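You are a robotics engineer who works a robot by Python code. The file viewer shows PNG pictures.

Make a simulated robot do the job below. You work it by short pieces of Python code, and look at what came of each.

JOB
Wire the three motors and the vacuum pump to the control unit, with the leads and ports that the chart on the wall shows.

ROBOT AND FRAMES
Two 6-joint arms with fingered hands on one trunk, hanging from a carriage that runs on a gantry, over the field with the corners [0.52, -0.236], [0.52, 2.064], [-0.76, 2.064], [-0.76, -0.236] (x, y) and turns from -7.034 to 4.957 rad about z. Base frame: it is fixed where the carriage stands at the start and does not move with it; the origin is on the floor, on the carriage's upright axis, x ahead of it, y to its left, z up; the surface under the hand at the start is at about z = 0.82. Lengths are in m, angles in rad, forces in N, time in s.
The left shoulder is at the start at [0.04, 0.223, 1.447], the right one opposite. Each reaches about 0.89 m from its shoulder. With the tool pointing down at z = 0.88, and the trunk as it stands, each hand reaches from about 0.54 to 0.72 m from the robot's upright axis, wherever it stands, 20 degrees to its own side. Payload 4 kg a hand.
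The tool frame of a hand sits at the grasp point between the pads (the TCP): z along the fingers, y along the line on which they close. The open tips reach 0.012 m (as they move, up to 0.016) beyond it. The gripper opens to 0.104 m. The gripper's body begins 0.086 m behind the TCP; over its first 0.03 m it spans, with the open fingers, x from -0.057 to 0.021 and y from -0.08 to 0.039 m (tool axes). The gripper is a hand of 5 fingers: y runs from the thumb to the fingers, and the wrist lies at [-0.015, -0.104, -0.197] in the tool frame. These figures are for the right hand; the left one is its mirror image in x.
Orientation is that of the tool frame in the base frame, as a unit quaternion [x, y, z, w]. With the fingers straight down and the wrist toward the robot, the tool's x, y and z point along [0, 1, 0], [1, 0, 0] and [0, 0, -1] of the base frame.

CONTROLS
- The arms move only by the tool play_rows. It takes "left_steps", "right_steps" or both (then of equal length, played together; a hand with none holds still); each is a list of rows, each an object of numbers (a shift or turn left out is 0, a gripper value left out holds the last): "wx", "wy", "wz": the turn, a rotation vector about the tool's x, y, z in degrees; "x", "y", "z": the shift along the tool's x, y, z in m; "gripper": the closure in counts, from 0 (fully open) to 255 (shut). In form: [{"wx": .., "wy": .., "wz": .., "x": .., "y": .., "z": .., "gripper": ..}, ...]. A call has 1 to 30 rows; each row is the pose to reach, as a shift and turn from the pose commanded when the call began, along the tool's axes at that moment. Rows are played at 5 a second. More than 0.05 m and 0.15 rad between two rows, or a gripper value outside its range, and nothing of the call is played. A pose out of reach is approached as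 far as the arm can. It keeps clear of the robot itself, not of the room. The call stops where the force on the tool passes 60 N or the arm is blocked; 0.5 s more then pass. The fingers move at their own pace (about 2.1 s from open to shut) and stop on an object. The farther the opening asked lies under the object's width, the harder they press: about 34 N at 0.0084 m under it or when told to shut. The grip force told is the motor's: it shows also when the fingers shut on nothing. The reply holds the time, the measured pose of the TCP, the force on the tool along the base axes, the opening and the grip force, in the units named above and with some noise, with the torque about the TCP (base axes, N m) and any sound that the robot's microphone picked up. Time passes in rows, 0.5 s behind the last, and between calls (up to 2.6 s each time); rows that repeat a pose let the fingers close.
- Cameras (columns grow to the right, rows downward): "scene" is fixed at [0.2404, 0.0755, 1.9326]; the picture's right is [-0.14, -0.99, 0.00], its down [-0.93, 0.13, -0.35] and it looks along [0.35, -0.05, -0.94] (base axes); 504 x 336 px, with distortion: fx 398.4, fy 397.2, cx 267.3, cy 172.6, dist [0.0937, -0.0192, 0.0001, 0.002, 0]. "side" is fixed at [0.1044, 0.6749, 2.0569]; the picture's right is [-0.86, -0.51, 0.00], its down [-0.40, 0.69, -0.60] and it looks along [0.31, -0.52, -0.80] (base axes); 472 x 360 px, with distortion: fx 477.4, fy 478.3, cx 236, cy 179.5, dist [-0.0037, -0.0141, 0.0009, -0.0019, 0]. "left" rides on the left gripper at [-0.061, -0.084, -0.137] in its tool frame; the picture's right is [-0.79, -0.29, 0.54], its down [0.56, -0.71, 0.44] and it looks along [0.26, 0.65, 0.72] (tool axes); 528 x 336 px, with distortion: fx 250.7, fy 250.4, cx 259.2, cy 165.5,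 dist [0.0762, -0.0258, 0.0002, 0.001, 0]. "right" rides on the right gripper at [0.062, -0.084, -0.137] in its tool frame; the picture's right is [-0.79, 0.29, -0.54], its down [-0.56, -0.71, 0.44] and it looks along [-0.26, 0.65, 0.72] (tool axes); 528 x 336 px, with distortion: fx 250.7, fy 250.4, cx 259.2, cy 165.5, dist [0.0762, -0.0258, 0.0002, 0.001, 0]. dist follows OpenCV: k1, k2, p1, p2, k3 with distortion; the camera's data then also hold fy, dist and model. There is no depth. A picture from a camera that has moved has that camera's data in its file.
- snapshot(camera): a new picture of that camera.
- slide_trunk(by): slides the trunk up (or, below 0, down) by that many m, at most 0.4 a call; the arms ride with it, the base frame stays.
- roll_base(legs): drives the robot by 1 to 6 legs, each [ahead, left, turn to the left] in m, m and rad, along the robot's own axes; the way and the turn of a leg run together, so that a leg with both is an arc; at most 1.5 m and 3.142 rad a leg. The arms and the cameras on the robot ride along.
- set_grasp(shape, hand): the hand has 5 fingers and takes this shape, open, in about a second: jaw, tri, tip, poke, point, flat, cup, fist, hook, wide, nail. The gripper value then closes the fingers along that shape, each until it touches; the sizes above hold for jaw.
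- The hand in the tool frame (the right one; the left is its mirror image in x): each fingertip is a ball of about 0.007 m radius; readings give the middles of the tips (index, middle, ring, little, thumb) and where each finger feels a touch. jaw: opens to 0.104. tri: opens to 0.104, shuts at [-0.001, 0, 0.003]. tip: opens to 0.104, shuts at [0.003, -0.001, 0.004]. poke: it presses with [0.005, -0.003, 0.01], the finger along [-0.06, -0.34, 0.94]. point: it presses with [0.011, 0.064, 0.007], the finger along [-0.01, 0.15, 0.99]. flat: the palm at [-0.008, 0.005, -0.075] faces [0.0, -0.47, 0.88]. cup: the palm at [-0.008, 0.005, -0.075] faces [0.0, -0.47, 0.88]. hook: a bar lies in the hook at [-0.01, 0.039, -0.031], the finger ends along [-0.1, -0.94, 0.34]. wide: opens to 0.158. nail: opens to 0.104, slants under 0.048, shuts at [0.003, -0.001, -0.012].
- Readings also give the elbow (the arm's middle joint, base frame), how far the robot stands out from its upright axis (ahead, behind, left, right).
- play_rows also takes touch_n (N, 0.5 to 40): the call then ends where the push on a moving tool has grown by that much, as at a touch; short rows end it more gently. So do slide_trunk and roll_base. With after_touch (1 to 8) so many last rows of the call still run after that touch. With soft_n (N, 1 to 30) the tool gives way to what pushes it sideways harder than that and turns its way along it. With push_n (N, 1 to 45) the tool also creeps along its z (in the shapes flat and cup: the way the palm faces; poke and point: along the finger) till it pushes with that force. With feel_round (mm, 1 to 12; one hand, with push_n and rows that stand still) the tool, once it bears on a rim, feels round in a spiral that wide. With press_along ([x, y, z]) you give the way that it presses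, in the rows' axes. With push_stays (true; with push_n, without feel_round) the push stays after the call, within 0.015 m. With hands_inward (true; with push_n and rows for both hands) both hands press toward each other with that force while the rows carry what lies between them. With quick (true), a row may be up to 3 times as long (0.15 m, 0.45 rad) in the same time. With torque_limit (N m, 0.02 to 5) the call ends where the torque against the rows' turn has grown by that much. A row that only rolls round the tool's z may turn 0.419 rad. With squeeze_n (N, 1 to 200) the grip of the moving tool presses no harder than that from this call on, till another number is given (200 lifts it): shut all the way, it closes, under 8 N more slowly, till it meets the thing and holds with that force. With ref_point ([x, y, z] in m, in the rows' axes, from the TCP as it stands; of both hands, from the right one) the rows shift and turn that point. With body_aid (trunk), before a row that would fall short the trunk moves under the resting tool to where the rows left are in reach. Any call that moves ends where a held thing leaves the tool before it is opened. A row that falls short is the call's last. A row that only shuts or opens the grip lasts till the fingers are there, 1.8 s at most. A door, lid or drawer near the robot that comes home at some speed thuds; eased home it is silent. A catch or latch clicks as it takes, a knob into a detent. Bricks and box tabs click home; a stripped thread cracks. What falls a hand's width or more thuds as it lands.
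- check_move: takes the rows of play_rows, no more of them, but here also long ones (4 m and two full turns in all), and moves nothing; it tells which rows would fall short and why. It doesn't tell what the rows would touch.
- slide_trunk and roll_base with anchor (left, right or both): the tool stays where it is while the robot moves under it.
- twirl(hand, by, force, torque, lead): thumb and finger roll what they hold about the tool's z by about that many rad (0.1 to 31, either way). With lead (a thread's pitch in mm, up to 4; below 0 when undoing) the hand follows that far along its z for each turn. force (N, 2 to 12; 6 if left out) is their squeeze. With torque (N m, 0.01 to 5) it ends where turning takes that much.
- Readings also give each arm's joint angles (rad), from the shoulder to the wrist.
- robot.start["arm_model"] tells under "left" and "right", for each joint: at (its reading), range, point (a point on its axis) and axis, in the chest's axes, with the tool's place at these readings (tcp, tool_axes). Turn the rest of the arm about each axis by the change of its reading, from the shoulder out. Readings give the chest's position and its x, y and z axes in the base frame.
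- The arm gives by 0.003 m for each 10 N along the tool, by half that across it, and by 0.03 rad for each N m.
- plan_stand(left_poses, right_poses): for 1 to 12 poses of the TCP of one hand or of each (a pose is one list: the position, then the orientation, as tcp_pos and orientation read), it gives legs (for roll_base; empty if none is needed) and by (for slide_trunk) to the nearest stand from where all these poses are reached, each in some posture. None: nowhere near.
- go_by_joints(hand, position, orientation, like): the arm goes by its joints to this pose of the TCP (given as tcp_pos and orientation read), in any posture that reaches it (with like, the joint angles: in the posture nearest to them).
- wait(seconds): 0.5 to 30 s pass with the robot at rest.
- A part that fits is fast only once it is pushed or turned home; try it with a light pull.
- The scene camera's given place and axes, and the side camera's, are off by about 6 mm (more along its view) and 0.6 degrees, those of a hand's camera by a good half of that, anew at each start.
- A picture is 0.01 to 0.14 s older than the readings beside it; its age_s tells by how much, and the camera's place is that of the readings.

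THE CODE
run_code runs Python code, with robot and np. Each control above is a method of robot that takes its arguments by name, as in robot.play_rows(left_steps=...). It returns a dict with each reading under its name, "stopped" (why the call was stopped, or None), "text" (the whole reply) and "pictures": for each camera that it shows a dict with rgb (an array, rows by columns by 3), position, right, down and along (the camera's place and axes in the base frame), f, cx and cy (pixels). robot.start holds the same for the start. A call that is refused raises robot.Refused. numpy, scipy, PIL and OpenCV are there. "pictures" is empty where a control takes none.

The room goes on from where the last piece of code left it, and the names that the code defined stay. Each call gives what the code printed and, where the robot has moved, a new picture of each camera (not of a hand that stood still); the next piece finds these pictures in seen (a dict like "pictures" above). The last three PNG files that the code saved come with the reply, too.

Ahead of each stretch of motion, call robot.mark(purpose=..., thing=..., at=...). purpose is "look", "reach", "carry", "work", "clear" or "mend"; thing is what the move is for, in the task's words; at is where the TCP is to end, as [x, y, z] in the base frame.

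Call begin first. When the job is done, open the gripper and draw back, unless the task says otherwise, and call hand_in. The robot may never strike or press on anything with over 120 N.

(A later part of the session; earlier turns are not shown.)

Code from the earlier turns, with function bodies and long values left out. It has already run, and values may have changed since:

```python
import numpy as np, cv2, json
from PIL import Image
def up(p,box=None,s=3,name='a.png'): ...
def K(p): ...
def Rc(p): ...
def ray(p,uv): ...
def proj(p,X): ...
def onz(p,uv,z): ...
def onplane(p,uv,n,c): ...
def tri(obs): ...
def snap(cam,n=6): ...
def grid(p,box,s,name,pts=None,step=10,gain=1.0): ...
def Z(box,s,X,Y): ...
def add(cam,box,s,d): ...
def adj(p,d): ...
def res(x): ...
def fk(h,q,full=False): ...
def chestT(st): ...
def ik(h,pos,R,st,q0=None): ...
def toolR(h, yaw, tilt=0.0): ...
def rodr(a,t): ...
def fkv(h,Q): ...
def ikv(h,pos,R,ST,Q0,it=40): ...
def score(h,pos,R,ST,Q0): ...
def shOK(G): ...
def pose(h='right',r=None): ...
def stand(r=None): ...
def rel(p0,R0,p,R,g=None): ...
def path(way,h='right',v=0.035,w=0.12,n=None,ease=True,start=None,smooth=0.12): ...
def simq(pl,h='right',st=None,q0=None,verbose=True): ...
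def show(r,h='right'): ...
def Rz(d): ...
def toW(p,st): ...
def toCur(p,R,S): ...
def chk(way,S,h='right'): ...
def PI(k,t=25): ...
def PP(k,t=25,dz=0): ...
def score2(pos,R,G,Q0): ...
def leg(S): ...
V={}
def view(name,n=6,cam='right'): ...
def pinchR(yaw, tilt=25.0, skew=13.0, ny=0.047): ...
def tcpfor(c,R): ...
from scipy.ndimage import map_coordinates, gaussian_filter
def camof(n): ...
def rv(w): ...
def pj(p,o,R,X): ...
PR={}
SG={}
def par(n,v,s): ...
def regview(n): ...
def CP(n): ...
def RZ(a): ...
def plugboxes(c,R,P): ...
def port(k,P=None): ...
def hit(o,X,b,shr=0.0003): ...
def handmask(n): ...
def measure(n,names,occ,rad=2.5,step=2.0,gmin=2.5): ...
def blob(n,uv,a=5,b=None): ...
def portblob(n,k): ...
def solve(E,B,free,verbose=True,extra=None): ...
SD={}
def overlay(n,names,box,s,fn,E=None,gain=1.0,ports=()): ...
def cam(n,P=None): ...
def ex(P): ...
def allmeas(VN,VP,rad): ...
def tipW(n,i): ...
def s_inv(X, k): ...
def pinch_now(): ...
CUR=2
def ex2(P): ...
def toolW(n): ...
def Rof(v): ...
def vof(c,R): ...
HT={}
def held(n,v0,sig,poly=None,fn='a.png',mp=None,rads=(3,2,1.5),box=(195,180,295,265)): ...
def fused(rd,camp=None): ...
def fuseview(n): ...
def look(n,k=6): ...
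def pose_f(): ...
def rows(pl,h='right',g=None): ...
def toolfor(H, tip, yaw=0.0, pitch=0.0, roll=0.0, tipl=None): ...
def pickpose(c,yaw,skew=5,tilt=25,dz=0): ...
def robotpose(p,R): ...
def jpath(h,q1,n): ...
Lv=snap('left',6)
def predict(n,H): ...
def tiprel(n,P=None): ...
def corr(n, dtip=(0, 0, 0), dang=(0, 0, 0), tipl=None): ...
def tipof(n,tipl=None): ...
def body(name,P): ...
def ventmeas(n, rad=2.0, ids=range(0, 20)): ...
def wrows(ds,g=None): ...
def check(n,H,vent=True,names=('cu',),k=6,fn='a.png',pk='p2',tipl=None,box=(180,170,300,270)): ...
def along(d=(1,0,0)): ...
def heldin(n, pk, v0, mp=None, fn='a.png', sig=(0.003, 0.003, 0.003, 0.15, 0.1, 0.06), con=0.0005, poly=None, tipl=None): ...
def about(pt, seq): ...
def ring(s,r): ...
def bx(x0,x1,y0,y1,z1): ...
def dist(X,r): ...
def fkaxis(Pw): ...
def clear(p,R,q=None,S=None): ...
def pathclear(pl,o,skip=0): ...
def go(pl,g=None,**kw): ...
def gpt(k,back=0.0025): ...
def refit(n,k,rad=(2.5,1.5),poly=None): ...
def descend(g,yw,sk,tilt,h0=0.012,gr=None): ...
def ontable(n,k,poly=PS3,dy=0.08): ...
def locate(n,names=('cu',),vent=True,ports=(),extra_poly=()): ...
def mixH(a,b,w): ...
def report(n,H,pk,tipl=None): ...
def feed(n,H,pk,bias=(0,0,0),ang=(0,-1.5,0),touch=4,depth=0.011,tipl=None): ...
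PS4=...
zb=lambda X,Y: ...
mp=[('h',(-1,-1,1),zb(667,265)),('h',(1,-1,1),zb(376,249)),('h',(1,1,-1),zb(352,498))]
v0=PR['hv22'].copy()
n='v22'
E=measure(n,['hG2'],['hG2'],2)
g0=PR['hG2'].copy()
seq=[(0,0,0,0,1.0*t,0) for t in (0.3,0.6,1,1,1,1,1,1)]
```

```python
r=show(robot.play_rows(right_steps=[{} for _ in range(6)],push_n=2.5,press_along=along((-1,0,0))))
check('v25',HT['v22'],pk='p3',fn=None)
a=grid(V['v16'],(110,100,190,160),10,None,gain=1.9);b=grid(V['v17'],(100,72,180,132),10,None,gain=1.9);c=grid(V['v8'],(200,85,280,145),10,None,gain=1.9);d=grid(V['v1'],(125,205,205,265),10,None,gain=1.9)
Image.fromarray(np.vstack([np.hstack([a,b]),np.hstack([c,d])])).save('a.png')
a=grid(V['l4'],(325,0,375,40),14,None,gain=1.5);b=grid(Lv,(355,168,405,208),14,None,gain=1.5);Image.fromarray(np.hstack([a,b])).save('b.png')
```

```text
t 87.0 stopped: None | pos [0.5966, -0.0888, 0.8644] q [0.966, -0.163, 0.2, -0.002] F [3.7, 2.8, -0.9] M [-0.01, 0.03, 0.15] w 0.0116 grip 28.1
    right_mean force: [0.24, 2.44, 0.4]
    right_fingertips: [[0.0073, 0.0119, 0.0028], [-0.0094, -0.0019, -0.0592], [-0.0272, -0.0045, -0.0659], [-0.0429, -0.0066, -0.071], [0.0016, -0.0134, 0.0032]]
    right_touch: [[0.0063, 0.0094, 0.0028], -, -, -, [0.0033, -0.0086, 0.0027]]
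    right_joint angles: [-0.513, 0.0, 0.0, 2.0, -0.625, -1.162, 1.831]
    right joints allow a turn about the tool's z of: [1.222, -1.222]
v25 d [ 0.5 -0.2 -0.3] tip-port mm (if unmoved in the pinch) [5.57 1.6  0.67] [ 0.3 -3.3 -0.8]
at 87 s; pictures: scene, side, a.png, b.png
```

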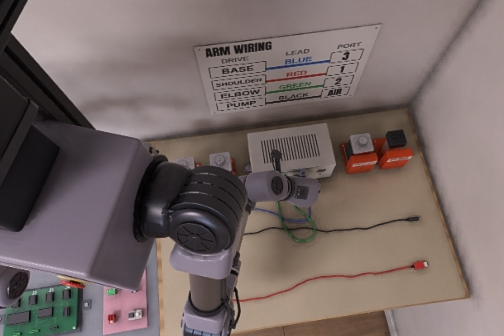

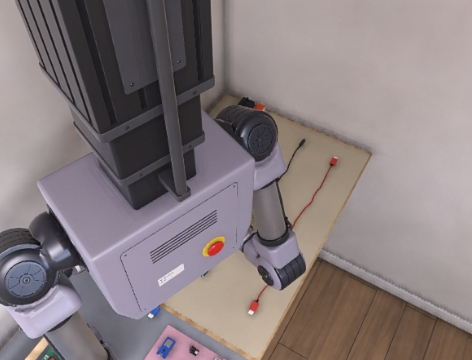

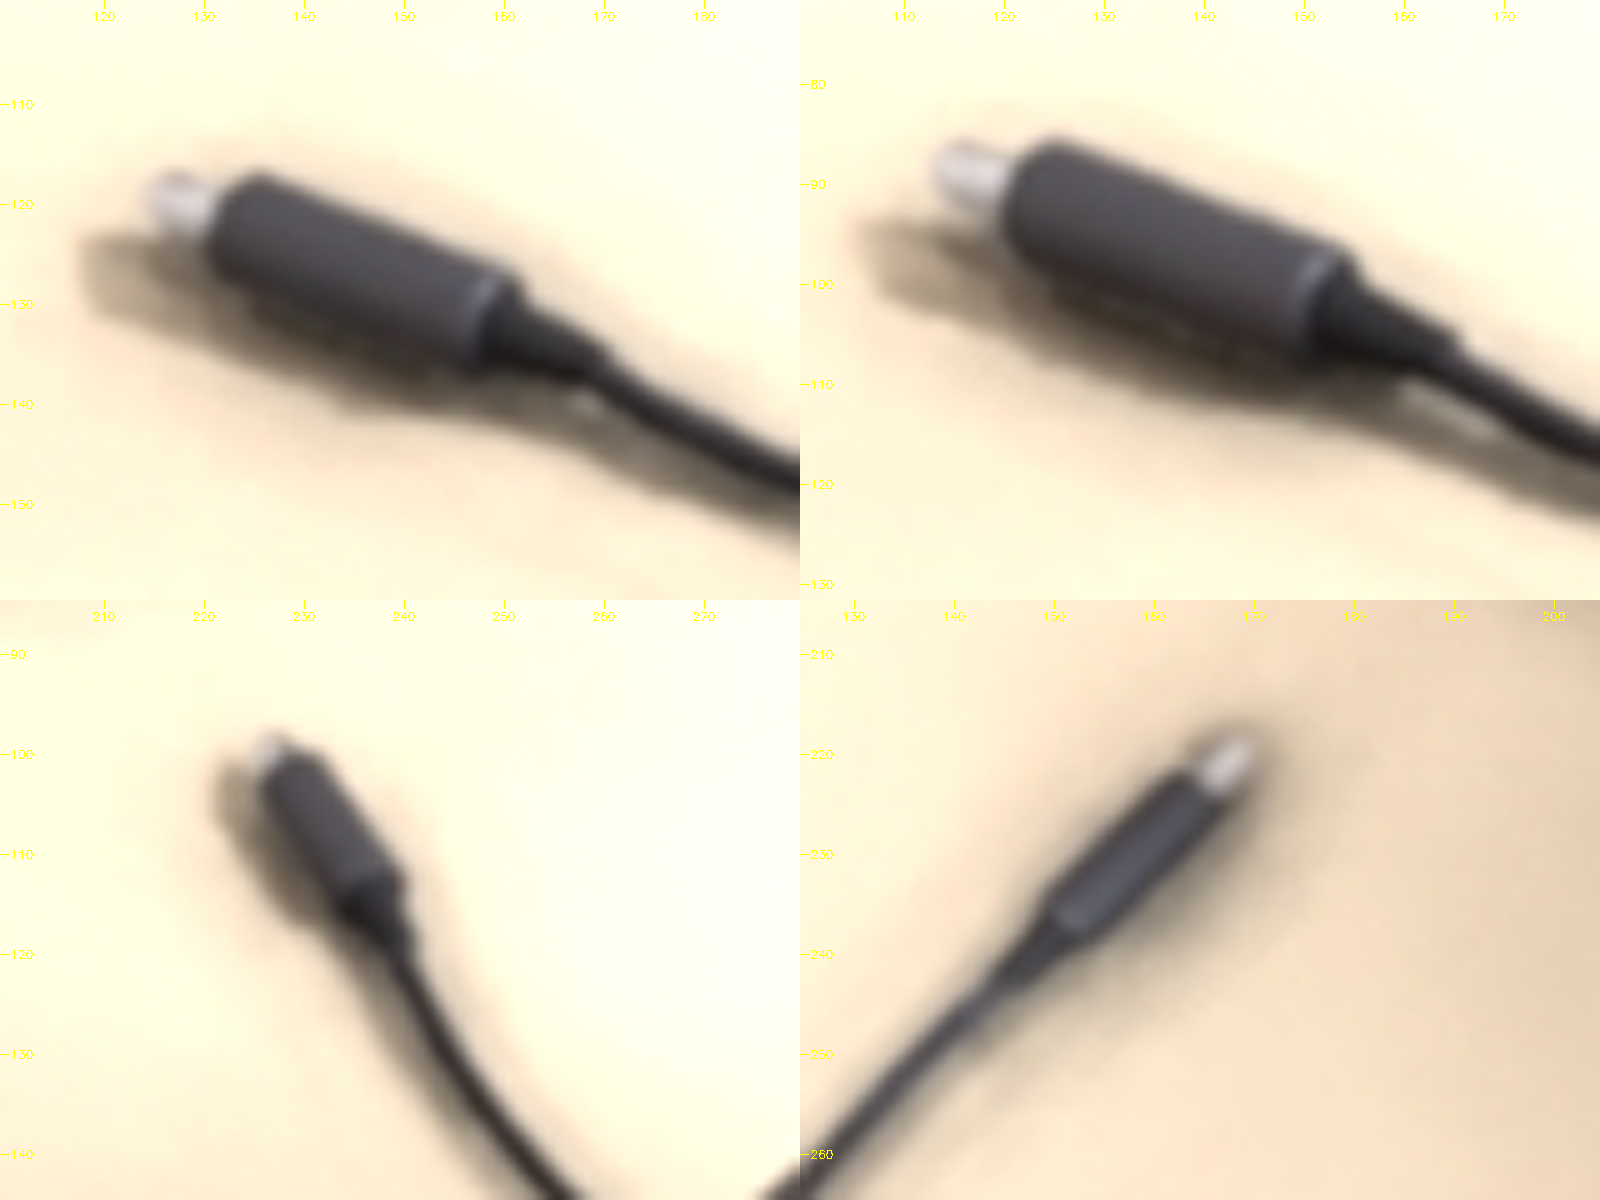

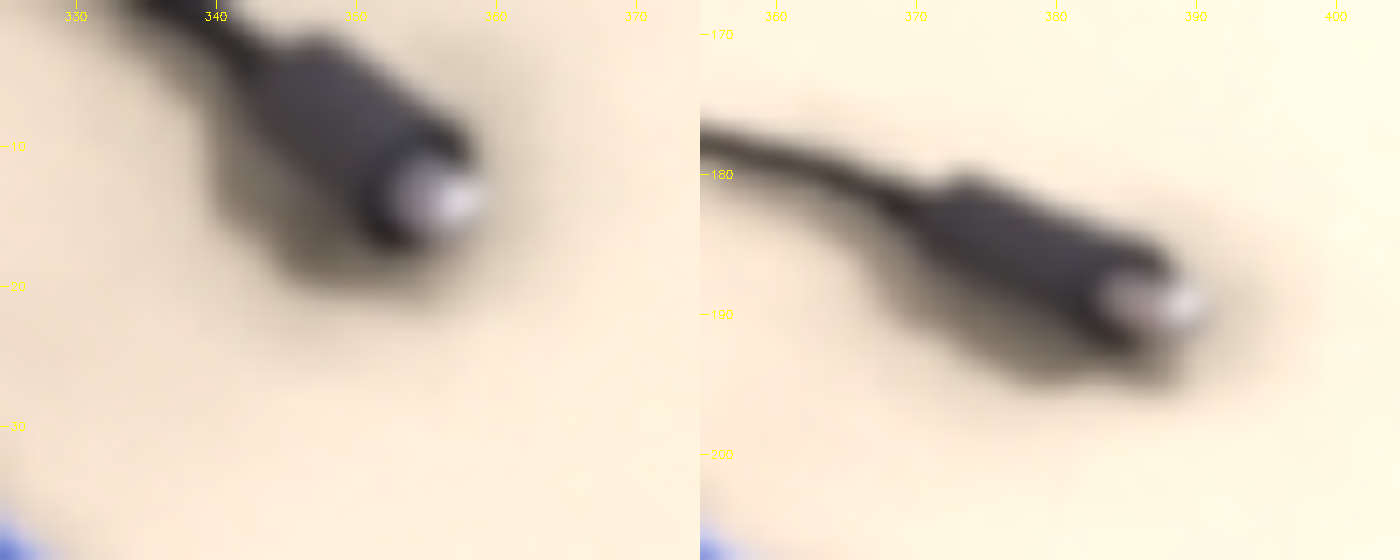

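```python
par('cyl',[0.026,0.0102,0.009,0.0055],[.003,.002,.002,.001])
par('kR',[0.4585,-0.383,np.radians(-92)],[.02,.02,.3]);par('kL',[0.484,0.193,np.radians(88)],[.02,.02,.3])
body1=body
def body(name,P):
    if name[0] in 'kKyY':
        l,d,ml,md=P['cyl']
        if name[0] in 'kK': x,y,a=P['k'+name[1:]];c=np.array([x,y,P['tab'][0]+d/2]);R=RZ(a)
        else: v=P['h'+name[1:]];c=v[:3];R=Rof(v)
        return (c,R,np.array([l,d,d])/2) if name[0].islower() else (c+R@[l/2+ml/2,0,0],R,np.array([ml,md,md])/2)
    return body1(name,P)
def cylpts(n,nm,step=1.5):
    p=V[n];o,R=cam(n);c,Rb,hs=body(nm,PR);ol=(o-c)@Rb;f0=np.arctan2(ol[2],ol[1]);df=np.arccos(hs[1]/np.hypot(ol[1],ol[2]));sc=p['f']/((c-o)@R)[2]
    U=[];T=[];k=max(2,int(2*hs[0]*sc/step))
    for f in (f0-df,f0+df):
        for s in np.linspace(-.8,.8,k) if nm[0].islower() else np.linspace(-.4,.55,max(2,k-2)): U.append([s,np.cos(f),np.sin(f)]);T.append([1,0,0])
    for s in ((1,-1) if nm[0].islower() else (1,)):
        far=s*ol[0]>hs[0]
        for a in np.linspace(-.9,.9,5):
            if nm[0].islower() and (s<0 or far) and abs(a)<0.5 and s<0: pass
            f=f0+a+(np.pi if (far and not nm[0].islower()) else 0);U.append([s,np.cos(f),np.sin(f)]);T.append([0,-np.sin(f),np.cos(f)])
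    return np.array(U),np.array(T,float)
def meascyl(n,names,rad=2.0,gmin=2.0,keep=None):
    p=V[n];o,R=cam(n);m=handmask(n);out=[]
    for nm in names:
        c,Rb,hs=body(nm,PR);U,Tn=cylpts(n,nm);X=c+(U*hs)@Rb.T
        uv=pj(p,o,R,X);t=pj(p,o,R,X+1e-4*Tn@Rb.T)-uv;t/=np.linalg.norm(t,axis=1)[:,None];nr=np.c_[-t[:,1],t[:,0]]
        ok=(uv[:,0]>4)&(uv[:,0]<523)&(uv[:,1]>4)&(uv[:,1]<331);ok[ok]&=m[uv[ok,1].round().astype(int),uv[ok,0].round().astype(int)]==0
        if keep is not None: ok&=keep(nm,U,X)
        if not ok.any(): continue
        U,uv,nr=U[ok],uv[ok],nr[ok];s=np.arange(-rad-1.5,rad+1.51,.25);pts=uv[:,None]+s[None,:,None]*nr[:,None]
        I=np.stack([map_coordinates(p['sm'][:,:,ch],[pts[...,1],pts[...,0]],order=3,mode='nearest',prefilter=False) for ch in range(3)],-1)
        g=np.linalg.norm(np.gradient(I,.25,axis=1),axis=2);j=np.where(np.abs(s)<=rad,g,0).argmax(1);ii=np.arange(len(j))
        good=(g[ii,j]>gmin)&(g[ii,j]>=g[ii,j-1])&(g[ii,j]>=g[ii,j+1])
        off=s[j]+.25*(g[ii,j-1]-g[ii,j+1])/(2*np.minimum(-1e-9,g[ii,j-1]-2*g[ii,j]+g[ii,j+1]));wt=np.clip(g[ii,j]/15,.2,1)
        if good.any(): out.append((n,nm,U[good],(uv+off[:,None]*nr)[good],nr[good],wt[good]))
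    return out
def overcyl(n,names,box,s,fn=None,E=None,gain=1.6,ports=()):
    im=overlay(n,[],box,s,None,E,gain,ports);o,R=cam(n);T=lambda uv:np.round(((uv-box[:2]+.5)*s-.5)*16).astype(np.int32)
    for nm in names:
        c,Rb,hs=body(nm,PR);ol=(o-c)@Rb;f0=np.arctan2(ol[2],ol[1]);df=np.arccos(hs[1]/np.hypot(ol[1],ol[2]));f=np.linspace(f0-df,f0+df,15)
        U=np.vstack([np.c_[np.ones(15),np.cos(f),np.sin(f)],np.c_[-np.ones(15),np.cos(f[::-1]),np.sin(f[::-1])]])
        cv2.polylines(im,[T(pj(V[n],o,R,c+(U*hs)@Rb.T))],True,(0,255,255),1,cv2.LINE_AA,4)
    if fn: Image.fromarray(im).save(fn)
    return im
KV=['v1','v8','v16','v17']
for rad in (3,2,1.5):
    E=[]
    for n in KV: E+=meascyl(n,['kR','KR'],rad,keep=lambda nm,U,X,n=n:~((n in('v16','v17'))&(U[:,2]<-0.3)&(np.abs(U[:,0])<1)&(nm=='kR')))
    solve(E,[],['kR','cyl'])
print(PR['kR'],np.degrees(PR['kR'][2]),PR['cyl'],SD['cyl'])
ims=[overcyl(n,['kR','KR'],b,9,None,E,1.7) for n,b in zip(['v16','v17','v8','v1'],[(110,100,190,160),(100,72,180,132),(200,85,280,145),(125,205,205,265)])]
Image.fromarray(np.vstack([np.hstack(ims[:2]),np.hstack(ims[2:])])).save('a.png')
overlay('v25',['hv25','Hv25'],(180,170,300,270),8,'b.png',gain=1.5,ports=['p3']);
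```

```text
n 143 rms 0.685
n 163 rms 0.574
n 163 rms 0.537
[ 0.4586 -0.3803 -1.574 ] -90.18301785819081 [0.026  0.0112 0.0119 0.0075] [0.0003 0.0001 0.0007 0.0002]
at 87 s; pictures: a.png, b.png
```

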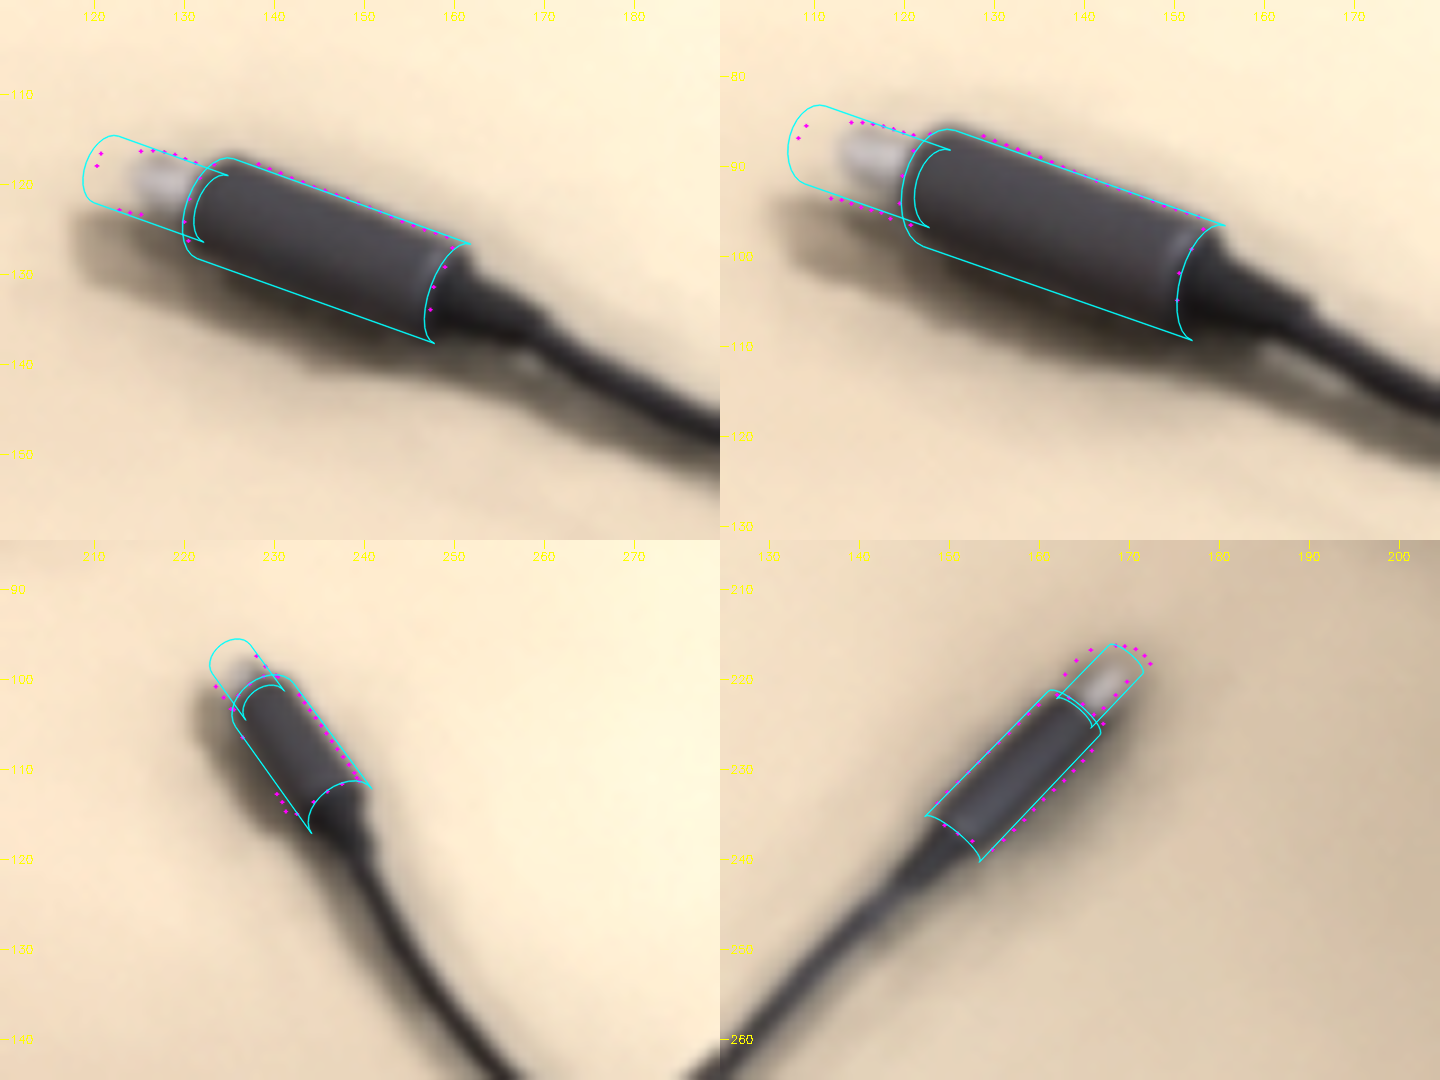

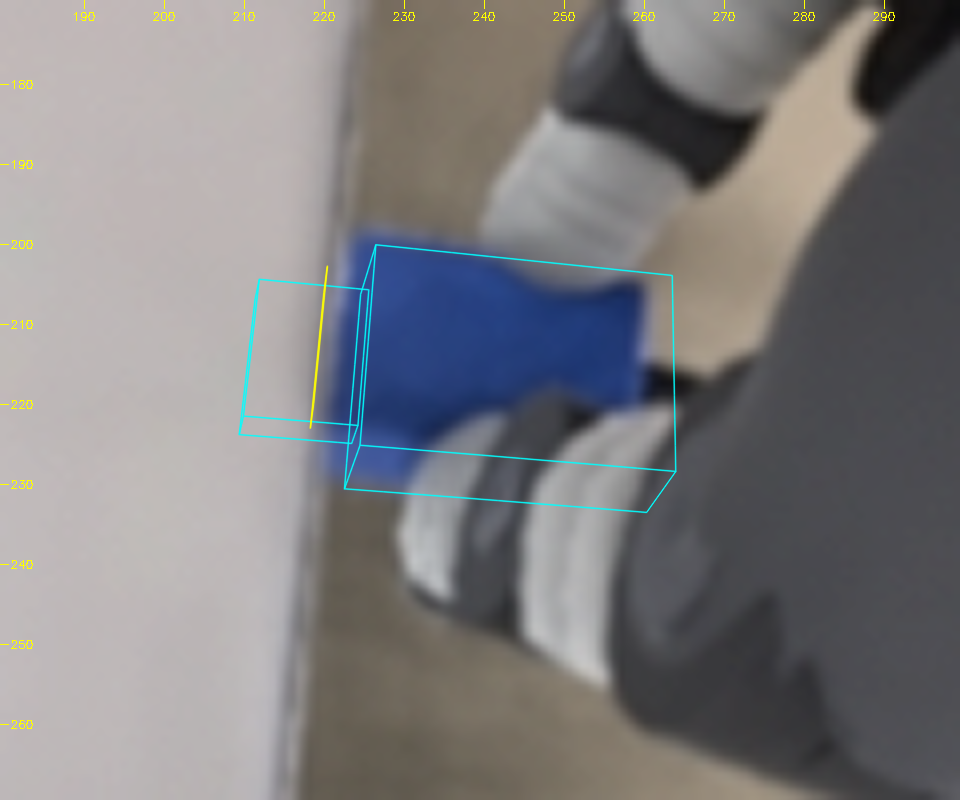

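```python
PR['cyl']=np.array([0.026,0.011,0.0075,0.0055])
def kpt(k,back=0.001):
    x,y,a=PR['k'+k];return s_inv([x-back*np.cos(a),y-back*np.sin(a),0.8285],CUR),np.degrees(a)
g,yw=kpt('R')
for tilt,sk in ((25,0),(25,6),(25,12),(22,8)):
    P_=pickpose(g,yw,sk,tilt);q=ikv('right',*P_,stand(),[0,0.35,1.2,-.2,-1.6,2.85]);print(tilt,sk,q[0].round(2),q[1].round(4),ikv('right',*pickpose(g,yw,sk,tilt,.035),stand(),q[0][0])[0].round(2))
hov=pickpose(g,yw,6,24,0.035)
p0,R0=pose_f()
robot.mark(purpose="clear",thing="blue lead's right plug",at=(p0+[-0.02,0,0.03]).round(4).tolist())
r=show(robot.play_rows(right_steps=[{'gripper':188}]))
p0,R0=pose_f()
pl=path([(p0+[-0.02,-0.003,0.032],R0),pickpose([0.51,-0.25],-52,6,24,0.07),hov],v=0.028,w=0.11,start=(p0,R0))
robot.mark(purpose="reach",thing="black lead's right plug",at=pickpose(g,yw,6,24)[0].round(4).tolist())
r=go(pl,g=198)
if r:
    look('v26');overcyl('v26',['kR','KR'],(170,150,320,290),7,'a.png',gain=1.3)
```

```text
25 0 [[-0.06  0.62  1.22  0.02 -1.58  2.81]] [0.] [[-0.12  0.69  1.37  0.1  -1.68  2.84]]
25 6 [[-0.    0.61  1.16  0.04 -1.63  2.86]] [0.] [[-0.06  0.68  1.31  0.11 -1.73  2.88]]
25 12 [[ 0.06  0.6   1.09  0.05 -1.66  2.92]] [0.] [[ 0.    0.66  1.25  0.12 -1.77  2.93]]
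22 8 [[ 0.03  0.62  1.12  0.09 -1.65  2.84]] [0.] [[-0.03  0.69  1.28  0.17 -1.76  2.87]]
t 89.3 stopped: None | pos [0.597, -0.0888, 0.8644] q [0.966, -0.161, 0.202, -0.002] F [0.0, -0.7, 0.0] M [0.01, -0.03, 0.01] w 0.0301 grip 0.0
    right_mean force: [0.08, -0.11, 0.19]
    right_fingertips: [[0.0067, 0.0199, 0.0041], [-0.0099, -0.0036, -0.0478], [-0.0257, -0.0072, -0.0569], [-0.0427, -0.0097, -0.0628], [0.001, -0.0221, 0.0031]]
    right_joint angles: [-0.515, -0.002, 0.0, 2.0, -0.621, -1.157, 1.827]
    right joints allow a turn about the tool's z of: [1.222, -1.222]
right 16 rows; max err 0.0000 min margin 0.13 end q [-0.06  0.68  1.31  0.13 -1.74  2.87] joints min y -0.304 max x 0.563 min z 1.003 elbow [ 0.34 -0.07  1.11] wrist [ 0.56 -0.29  1.04]
clearance {'wrist': ('cu', 0.076), 'cam': ('wallR', 0.084), 'thumb': ('cu', 0.014), 'fing': ('cu', 0.03), 'fore': ('cu', 0.058)}
t 92.9 stopped: None | pos [0.4546, -0.3731, 0.8666] q [-0.652, 0.728, -0.157, -0.142] F [-0.4, 1.2, -0.1] M [0.0, -0.02, -0.02] w 0.0223 grip 0.1
    right_fingertips: [[0.0068, 0.0178, 0.0053], [-0.0101, -0.0036, -0.0466], [-0.0263, -0.0075, -0.0553], [-0.0421, -0.0105, -0.0604], [-0.0001, -0.0196, 0.0032]]
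    right_joint angles: [-0.068, 0.686, 0.0, 1.318, 0.138, -1.745, 2.89]
    right joints allow a turn about the tool's z of: [0.175, -2.793]
at 93 s; pictures: scene, right, side, a.png
```

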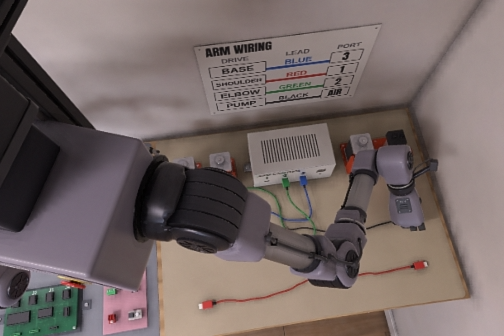

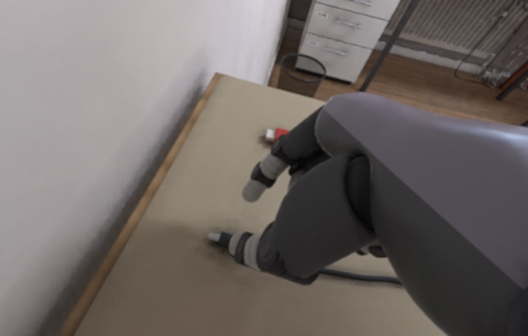

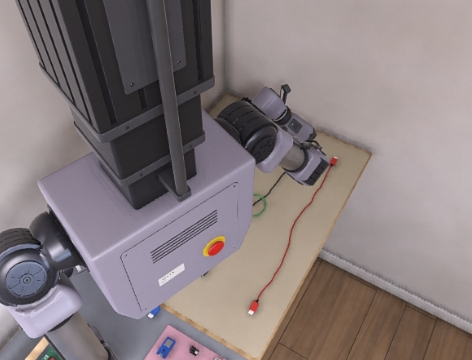

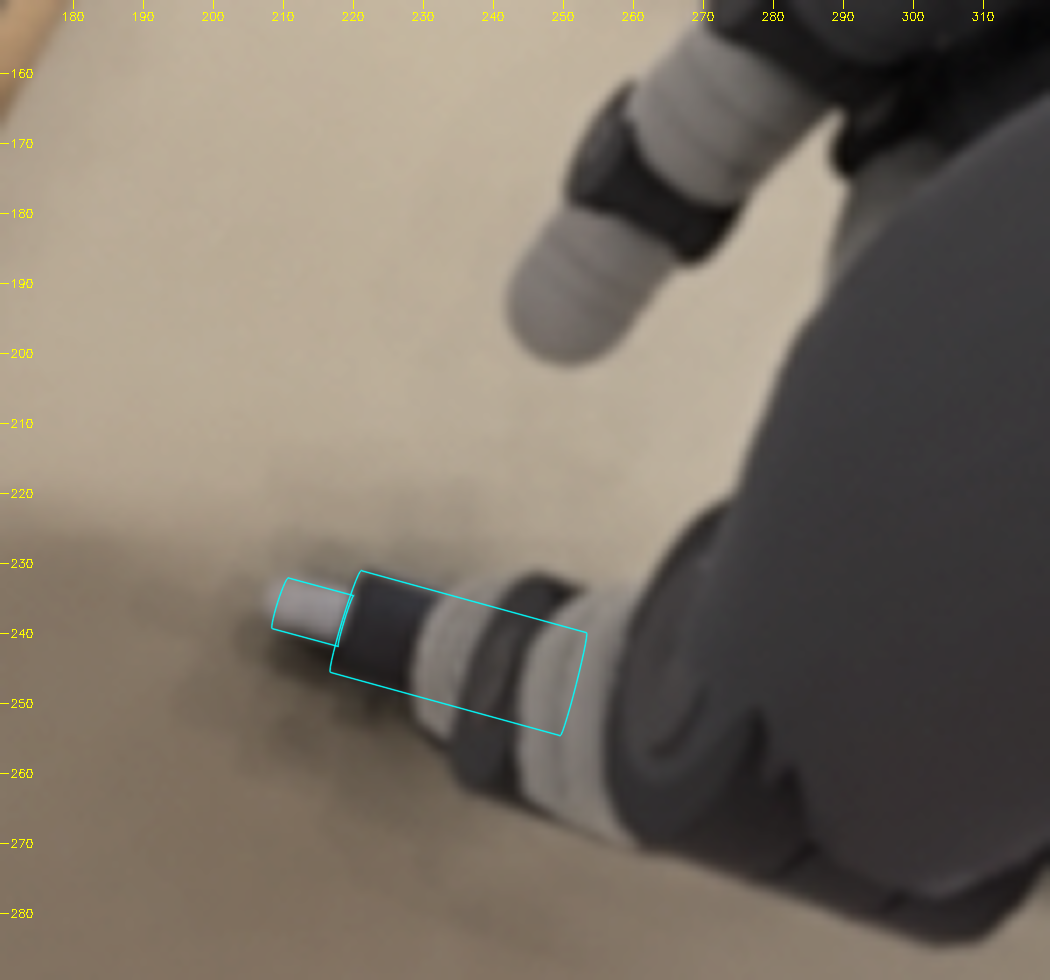

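```python
PR['cyl'][2]=0.009
r=descend(g,yw,7,23)
look('v27');a=overcyl('v27',['kR','KR'],(195,170,295,270),7,None,gain=1.7)
i_,t_=pinch_now()
if max(i_[2],t_[2])<0.8308 and abs((i_+t_)[0]/2-g[0])<0.003:
    r=show(robot.play_rows(right_steps=[{'gripper':255}],squeeze_n=14));look('v28');print(pinch_now())
    b=overcyl('v28',['kR','KR'],(195,170,295,270),7,None,gain=1.7);a=np.hstack([a,b])
Image.fromarray(a).save('a.png')
```

```text
right 14 rows; max err 0.0000 min margin 0.12 end q [ 0.03  0.61  1.12  0.06 -1.63  2.84] joints min y -0.308 max x 0.564 min z 0.965 elbow [ 0.37 -0.06  1.1 ] wrist [ 0.56 -0.29  1.01]
clearance {'wrist': ('S', 0.071), 'cam': ('wallR', 0.079), 'thumb': ('wallR', 0.1), 'fing': ('wallR', 0.103), 'fore': ('S', 0.027)}
t 96.1 stopped: stopped in row 13 (right hand): the force on the tool changed by as much as was asked; the commanded pose now lies on the row's line, as far along as the tool got | pos [0.4564, -0.3775, 0.8322] q [-0.653, 0.731, -0.147, -0.132] F [0.4, 0.4, -0.1] M [0.03, 0.01, 0.0] w 0.0221 grip 0.0
    right_fingertips: [[0.0068, 0.0178, 0.0053], [-0.0101, -0.0036, -0.0466], [-0.0263, -0.0075, -0.0553], [-0.0421, -0.0105, -0.0604], [0.0001, -0.0192, 0.0032]]
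    right_touch: [-, -, -, -, [-0.0051, -0.0217, 0.0122]]
    right_joint angles: [0.019, 0.621, 0.0, 1.133, 0.075, -1.641, 2.836]
    right joints allow a turn about the tool's z of: [0.175, -2.443]
    stopped in row 13 (right hand): the force on the tool changed by as much as was asked; the commanded pose now lies on the row's line, as far along as the tool got
tips (array([ 0.4379, -0.3839,  0.8292]), array([ 0.4755, -0.3808,  0.8301])) aim [ 0.4593 -0.3796  0.8285]
t 97.6 stopped: None | pos [0.4569, -0.3774, 0.8328] q [-0.654, 0.73, -0.148, -0.133] F [0.7, 0.0, 3.1] M [-0.03, -0.06, 0.01] w 0.0057 grip 5.5
    right_mean force: [0.29, -0.05, 1.71]
    right_fingertips: [[0.0058, 0.007, 0.0028], [-0.0098, -0.004, -0.0518], [-0.026, -0.0073, -0.0599], [-0.0414, -0.0098, -0.0654], [-0.0027, -0.0078, 0.0023]]
    right_touch: [[0.0036, 0.0038, 0.0053], -, -, -, [-0.0014, -0.0038, 0.004]]
    right_joint angles: [0.017, 0.621, 0.0, 1.138, 0.075, -1.644, 2.838]
    right joints allow a turn about the tool's z of: [0.175, -2.443]
(array([ 0.4493, -0.3831,  0.8322]), array([ 0.4649, -0.3766,  0.83  ]))
at 98 s; pictures: scene, right, side, a.png
```

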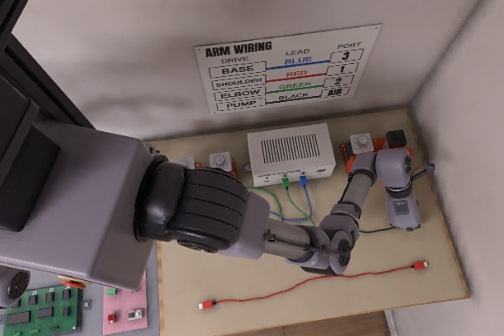

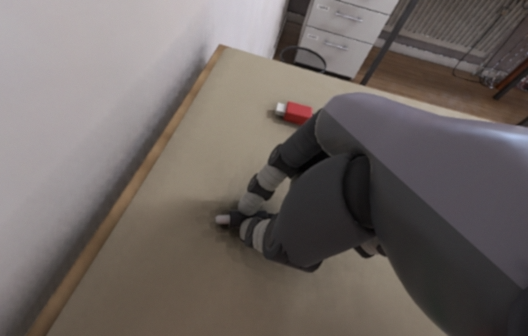

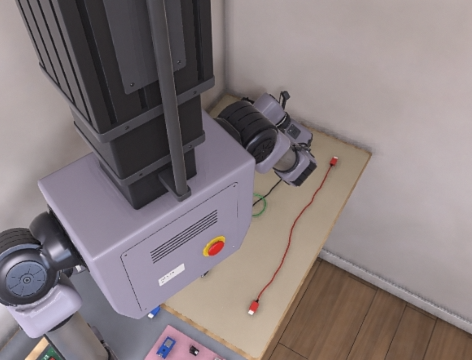

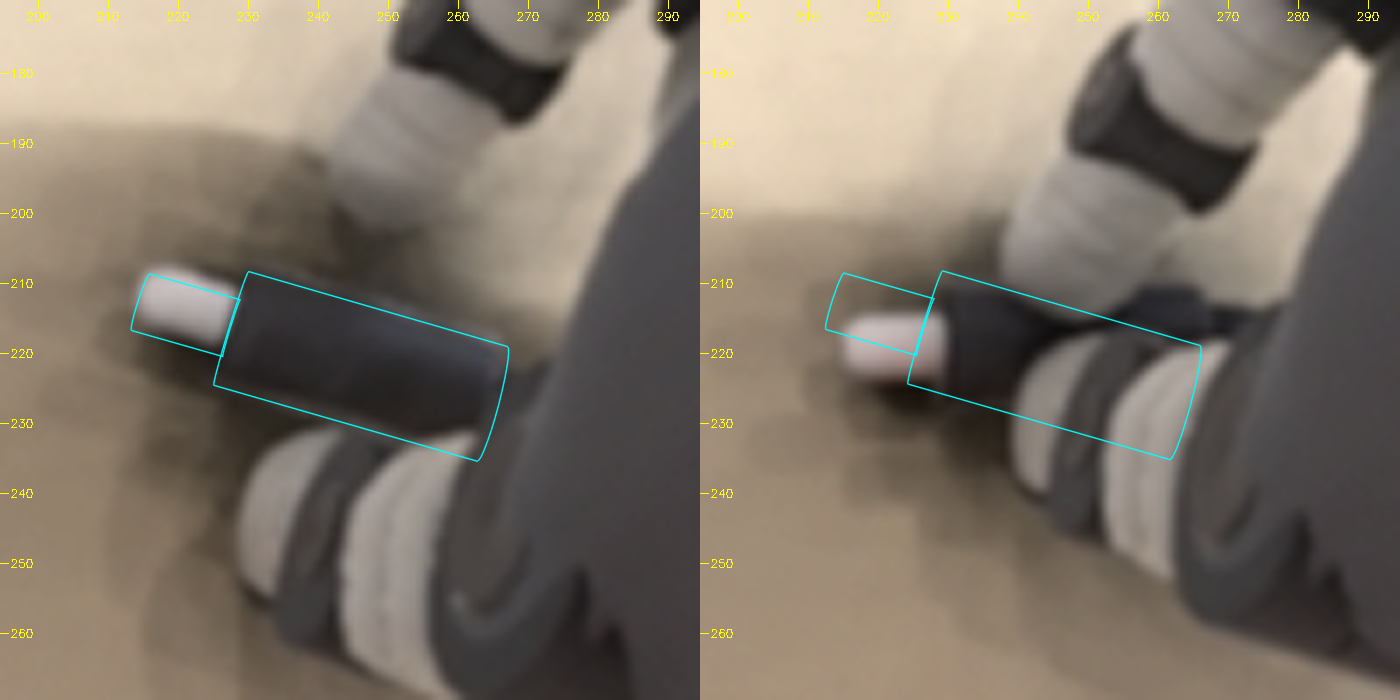

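```python
robot.mark(purpose="mend",thing="black lead's right plug",at=[0.457,-0.379,0.86])
p0,R0=pose_f();pl=path([pickpose(g,yw+5,7,10,0.022)],v=0.01,w=0.08,start=(p0,R0))
rr=[{'gripper':198}]+rows(pl,g=198)
r=show(robot.play_rows(right_steps=rr))
r=show(robot.set_grasp(shape='nail',hand='right'))
look('v29')
r=show(robot.play_rows(right_steps=[{'gripper':200}],squeeze_n=5))
look('v30');a=overcyl('v29',['kR','KR'],(180,160,320,300),5,None,gain=1.5);b=overcyl('v30',['kR','KR'],(180,160,320,300),5,None,gain=1.5);Image.fromarray(np.hstack([a,b])).save('a.png')
print(pinch_now())
```

```text
t 100.1 stopped: None | pos [0.4601, -0.3759, 0.8542] q [-0.692, 0.716, -0.079, -0.049] F [-0.5, -0.2, 0.4] M [0.06, 0.02, 0.01] w 0.024 grip 0.1
    right_fingertips: [[0.0073, 0.0177, 0.0047], [-0.0101, -0.0041, -0.0479], [-0.026, -0.0071, -0.0551], [-0.0423, -0.01, -0.0624], [-0.0002, -0.0193, 0.0031]]
    right_joint angles: [0.03, 0.721, 0.0, 1.187, 0.295, -1.74, 2.632]
    right joints allow a turn about the tool's z of: [0.524, -2.094]
t 101.0 stopped: None | pos [0.4599, -0.3761, 0.8542] q [-0.692, 0.716, -0.079, -0.048] F [-0.5, -0.5, 0.0] M [-0.01, 0.01, 0.01] w 0.1022 grip 0.1
    right_fingertips: [[0.0107, 0.0565, 0.004], [-0.0101, -0.0041, -0.0479], [-0.026, -0.0071, -0.0551], [-0.0423, -0.01, -0.0624], [-0.0006, -0.0591, 0.0024]]
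    right_joint angles: [0.03, 0.719, 0.0, 1.187, 0.293, -1.74, 2.634]
t 103.3 stopped: None | pos [0.4599, -0.3761, 0.8542] q [-0.692, 0.716, -0.079, -0.048] F [0.5, 0.0, 0.7] M [0.04, -0.06, 0.01] w 0.0227 grip 0.1
    right_mean force: [0.1, 0.07, 0.02]
    right_fingertips: [[0.0068, 0.0157, -0.0118], [-0.0098, -0.0043, -0.0468], [-0.026, -0.0066, -0.0547], [-0.0423, -0.01, -0.0624], [0.0015, -0.0204, -0.0135]]
    right_joint angles: [0.03, 0.719, 0.0, 1.187, 0.293, -1.74, 2.634]
    right joints allow a turn about the tool's z of: [0.524, -2.094]
(array([ 0.4435, -0.3802,  0.8663]), array([ 0.4797, -0.3758,  0.8687]))
at 103 s; pictures: scene, right, side, a.png
```

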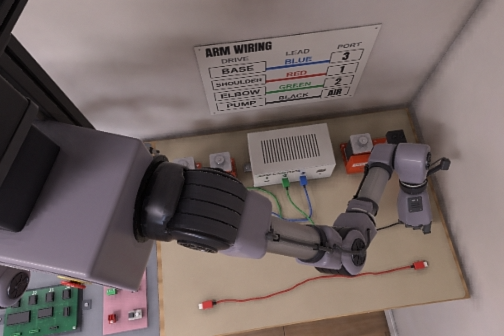

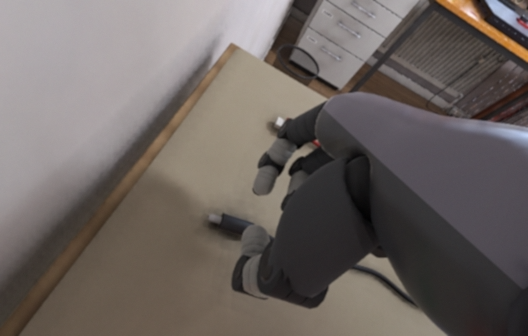

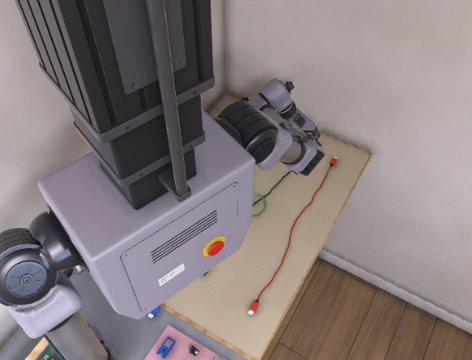

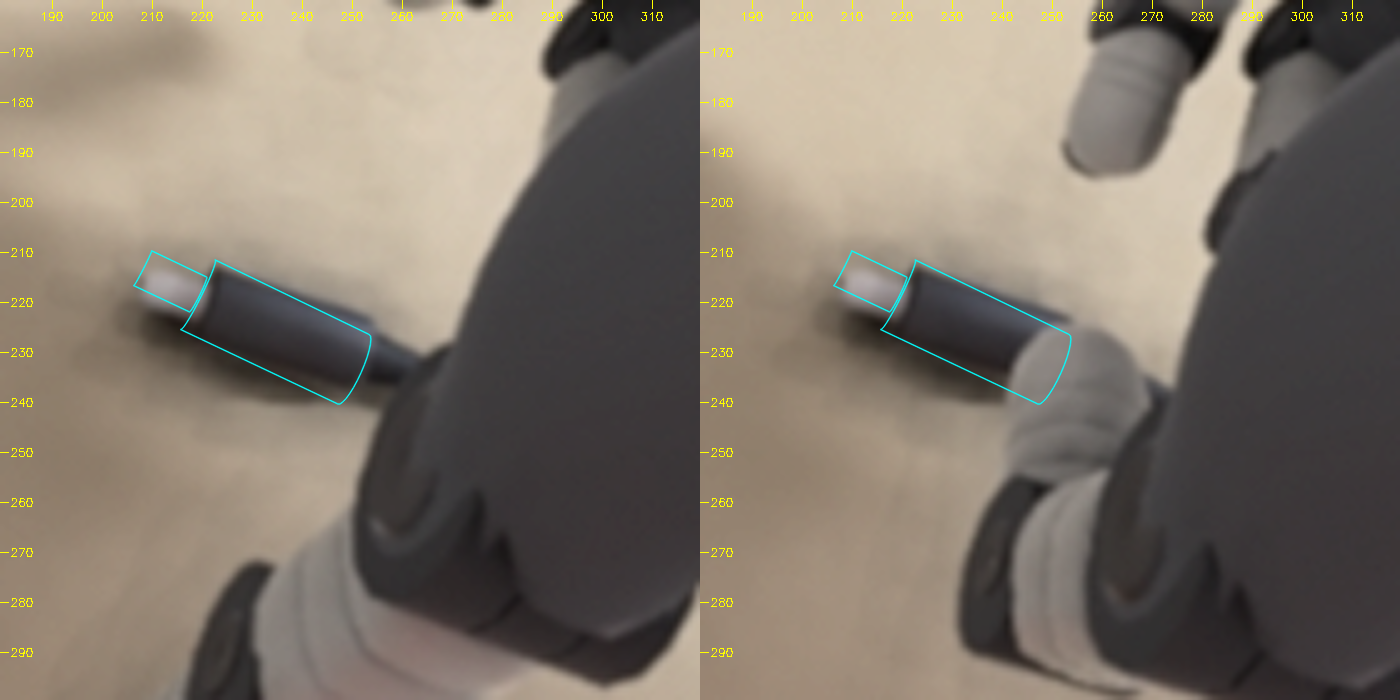

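```python
V['v29']['poly']=[[(248,336),(248,240),(262,222),(272,200),(300,150),(528,100),(528,336)]];SG['kR']=(PR['kR'].copy(),np.array([.005,.005,.2]))
for rad in (3,2,1.5):
    E=meascyl('v29',['kR'],rad,keep=lambda nm,U,X:(U[:,2]>-0.3));solve(E,[],['kR'],verbose=False)
print(PR['kR'],np.degrees(PR['kR'][2]));a=overcyl('v29',['kR','KR'],(195,180,295,280),7,None,E,gain=1.6)
PCN=np.array([0.004,-0.002,-0.0126])
def nailpose(c,yaw,skew=9,tilt=14,dz=0):
    R=pinchR(yaw,tilt,skew,0.0);return np.r_[c[:2],0.8285+dz]-R@PCN,R
g,yw=kpt('R',0.002)
robot.mark(purpose="reach",thing="black lead's right plug",at=nailpose(g,yw)[0].round(4).tolist())
pl=path([nailpose(g,yw,dz=0.014),nailpose(g,yw,dz=0.0035)],v=0.007,w=0.04,ease=False,smooth=0.05,start=pose_f());pl+=[pl[-1]]
r=go(pl,touch_n=3);print(pinch_now(),g)
look('v31');b=overcyl('v31',['kR','KR'],(205,165,305,265),7,None,gain=1.6);Image.fromarray(np.hstack([a,b])).save('a.png')
```

```text
[ 0.4576 -0.38   -1.4177] -81.22579566438958
right 7 rows; max err 0.0000 min margin 0.28 end q [ 0.08  0.62  1.02  0.11 -1.62  2.62] joints min y -0.333 max x 0.561 min z 0.964 elbow [ 0.38 -0.07  1.11] wrist [ 0.56 -0.32  1.01]
clearance {'wrist': ('Pm', 0.072), 'cam': ('wallR', 0.05), 'thumb': ('wallR', 0.097), 'fing': ('wallR', 0.09), 'fore': ('S', 0.028)}
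t 105.2 stopped: None | pos [0.4557, -0.3767, 0.8209] q [-0.7, 0.704, -0.084, -0.083] F [0.6, -0.5, -0.4] M [0.03, -0.01, 0.03] w 0.0222 grip 0.0
    right_fingertips: [[0.0078, 0.0183, -0.0117], [-0.0098, -0.0043, -0.0468], [-0.026, -0.0066, -0.0547], [-0.0423, -0.01, -0.0624], [0.0009, -0.0191, -0.0123]]
    right_joint angles: [0.073, 0.632, 0.0, 1.04, 0.124, -1.627, 2.621]
    right joints allow a turn about the tool's z of: [0.524, -2.269]
(array([ 0.4373, -0.3814,  0.8341]), array([ 0.4748, -0.3748,  0.8331])) [ 0.458  -0.3783  0.8285]
at 105 s; pictures: scene, right, side, a.png
```

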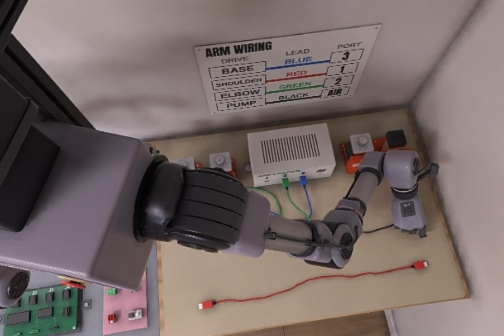

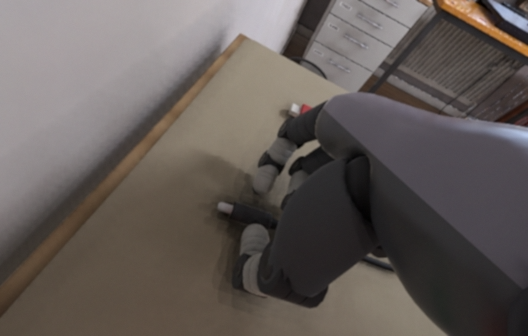

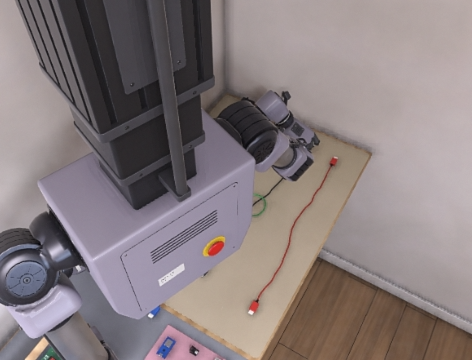

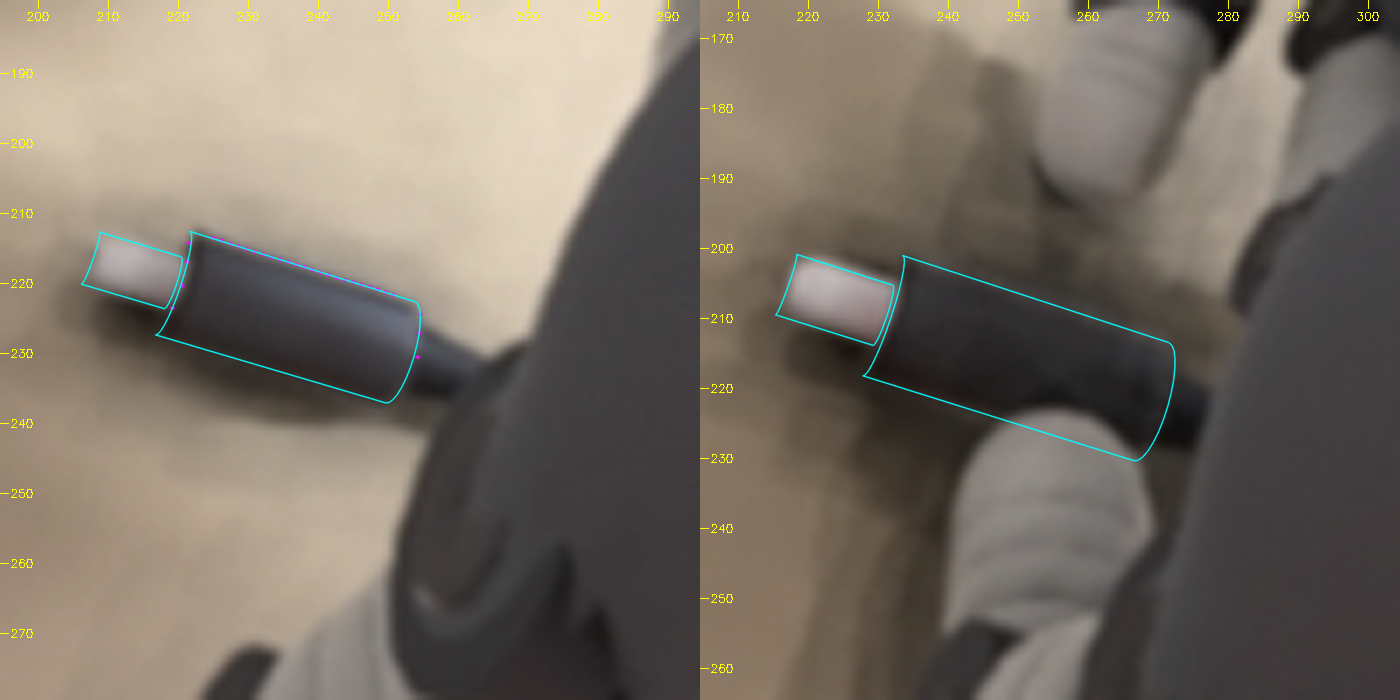

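```python
r=show(robot.play_rows(right_steps=wrows([(0.001,0,0)]*4),push_n=3,press_along=along((0,0,-1))));print(pinch_now())
r=show(robot.play_rows(right_steps=[{'gripper':255}]*5,push_n=3,squeeze_n=7,press_along=along((0,0,-1))));print(pinch_now())
look('v32');overcyl('v32',['kR','KR'],(205,165,305,265),10,'a.png',gain=1.8);
```

```text
t 106.4 stopped: None | pos [0.4553, -0.3771, 0.8164] q [-0.7, 0.704, -0.084, -0.083] F [0.4, -0.4, 0.9] M [0.03, 0.01, 0.02] w 0.0222 grip 0.2
    right_mean force: [-0.24, -0.05, -0.21]
    right_fingertips: [[0.0078, 0.0183, -0.0117], [-0.0098, -0.0043, -0.0468], [-0.026, -0.0066, -0.0547], [-0.0423, -0.01, -0.0624], [0.0009, -0.0191, -0.0123]]
    right_joint angles: [0.087, 0.621, 0.0, 1.009, 0.11, -1.609, 2.616]
    right joints allow a turn about the tool's z of: [0.524, -2.269]
(array([ 0.4369, -0.3818,  0.8296]), array([ 0.4744, -0.3752,  0.8286]))
t 109.0 stopped: None | pos [0.4558, -0.3781, 0.8157] q [-0.7, 0.704, -0.085, -0.084] F [-0.8, 0.2, 3.1] M [-0.01, -0.01, -0.01] w 0.0078 grip 6.7
    right_mean force: [-0.72, 0.26, 3.2]
    right_fingertips: [[0.0069, 0.0083, -0.0127], [-0.0096, -0.0025, -0.0575], [-0.0266, -0.0037, -0.0652], [-0.0434, -0.0087, -0.0693], [0.0013, -0.0133, -0.014]]
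    right_touch: [[0.0056, 0.0038, -0.0106], -, -, -, [0.0009, -0.007, -0.0127]]
    right_joint angles: [0.091, 0.62, 0.0, 1.004, 0.106, -1.604, 2.616]
    right joints allow a turn about the tool's z of: [0.698, -2.269]
(array([ 0.4475, -0.3817,  0.8297]), array([ 0.4691, -0.3761,  0.8296]))
at 109 s; pictures: scene, right, side, a.png
```

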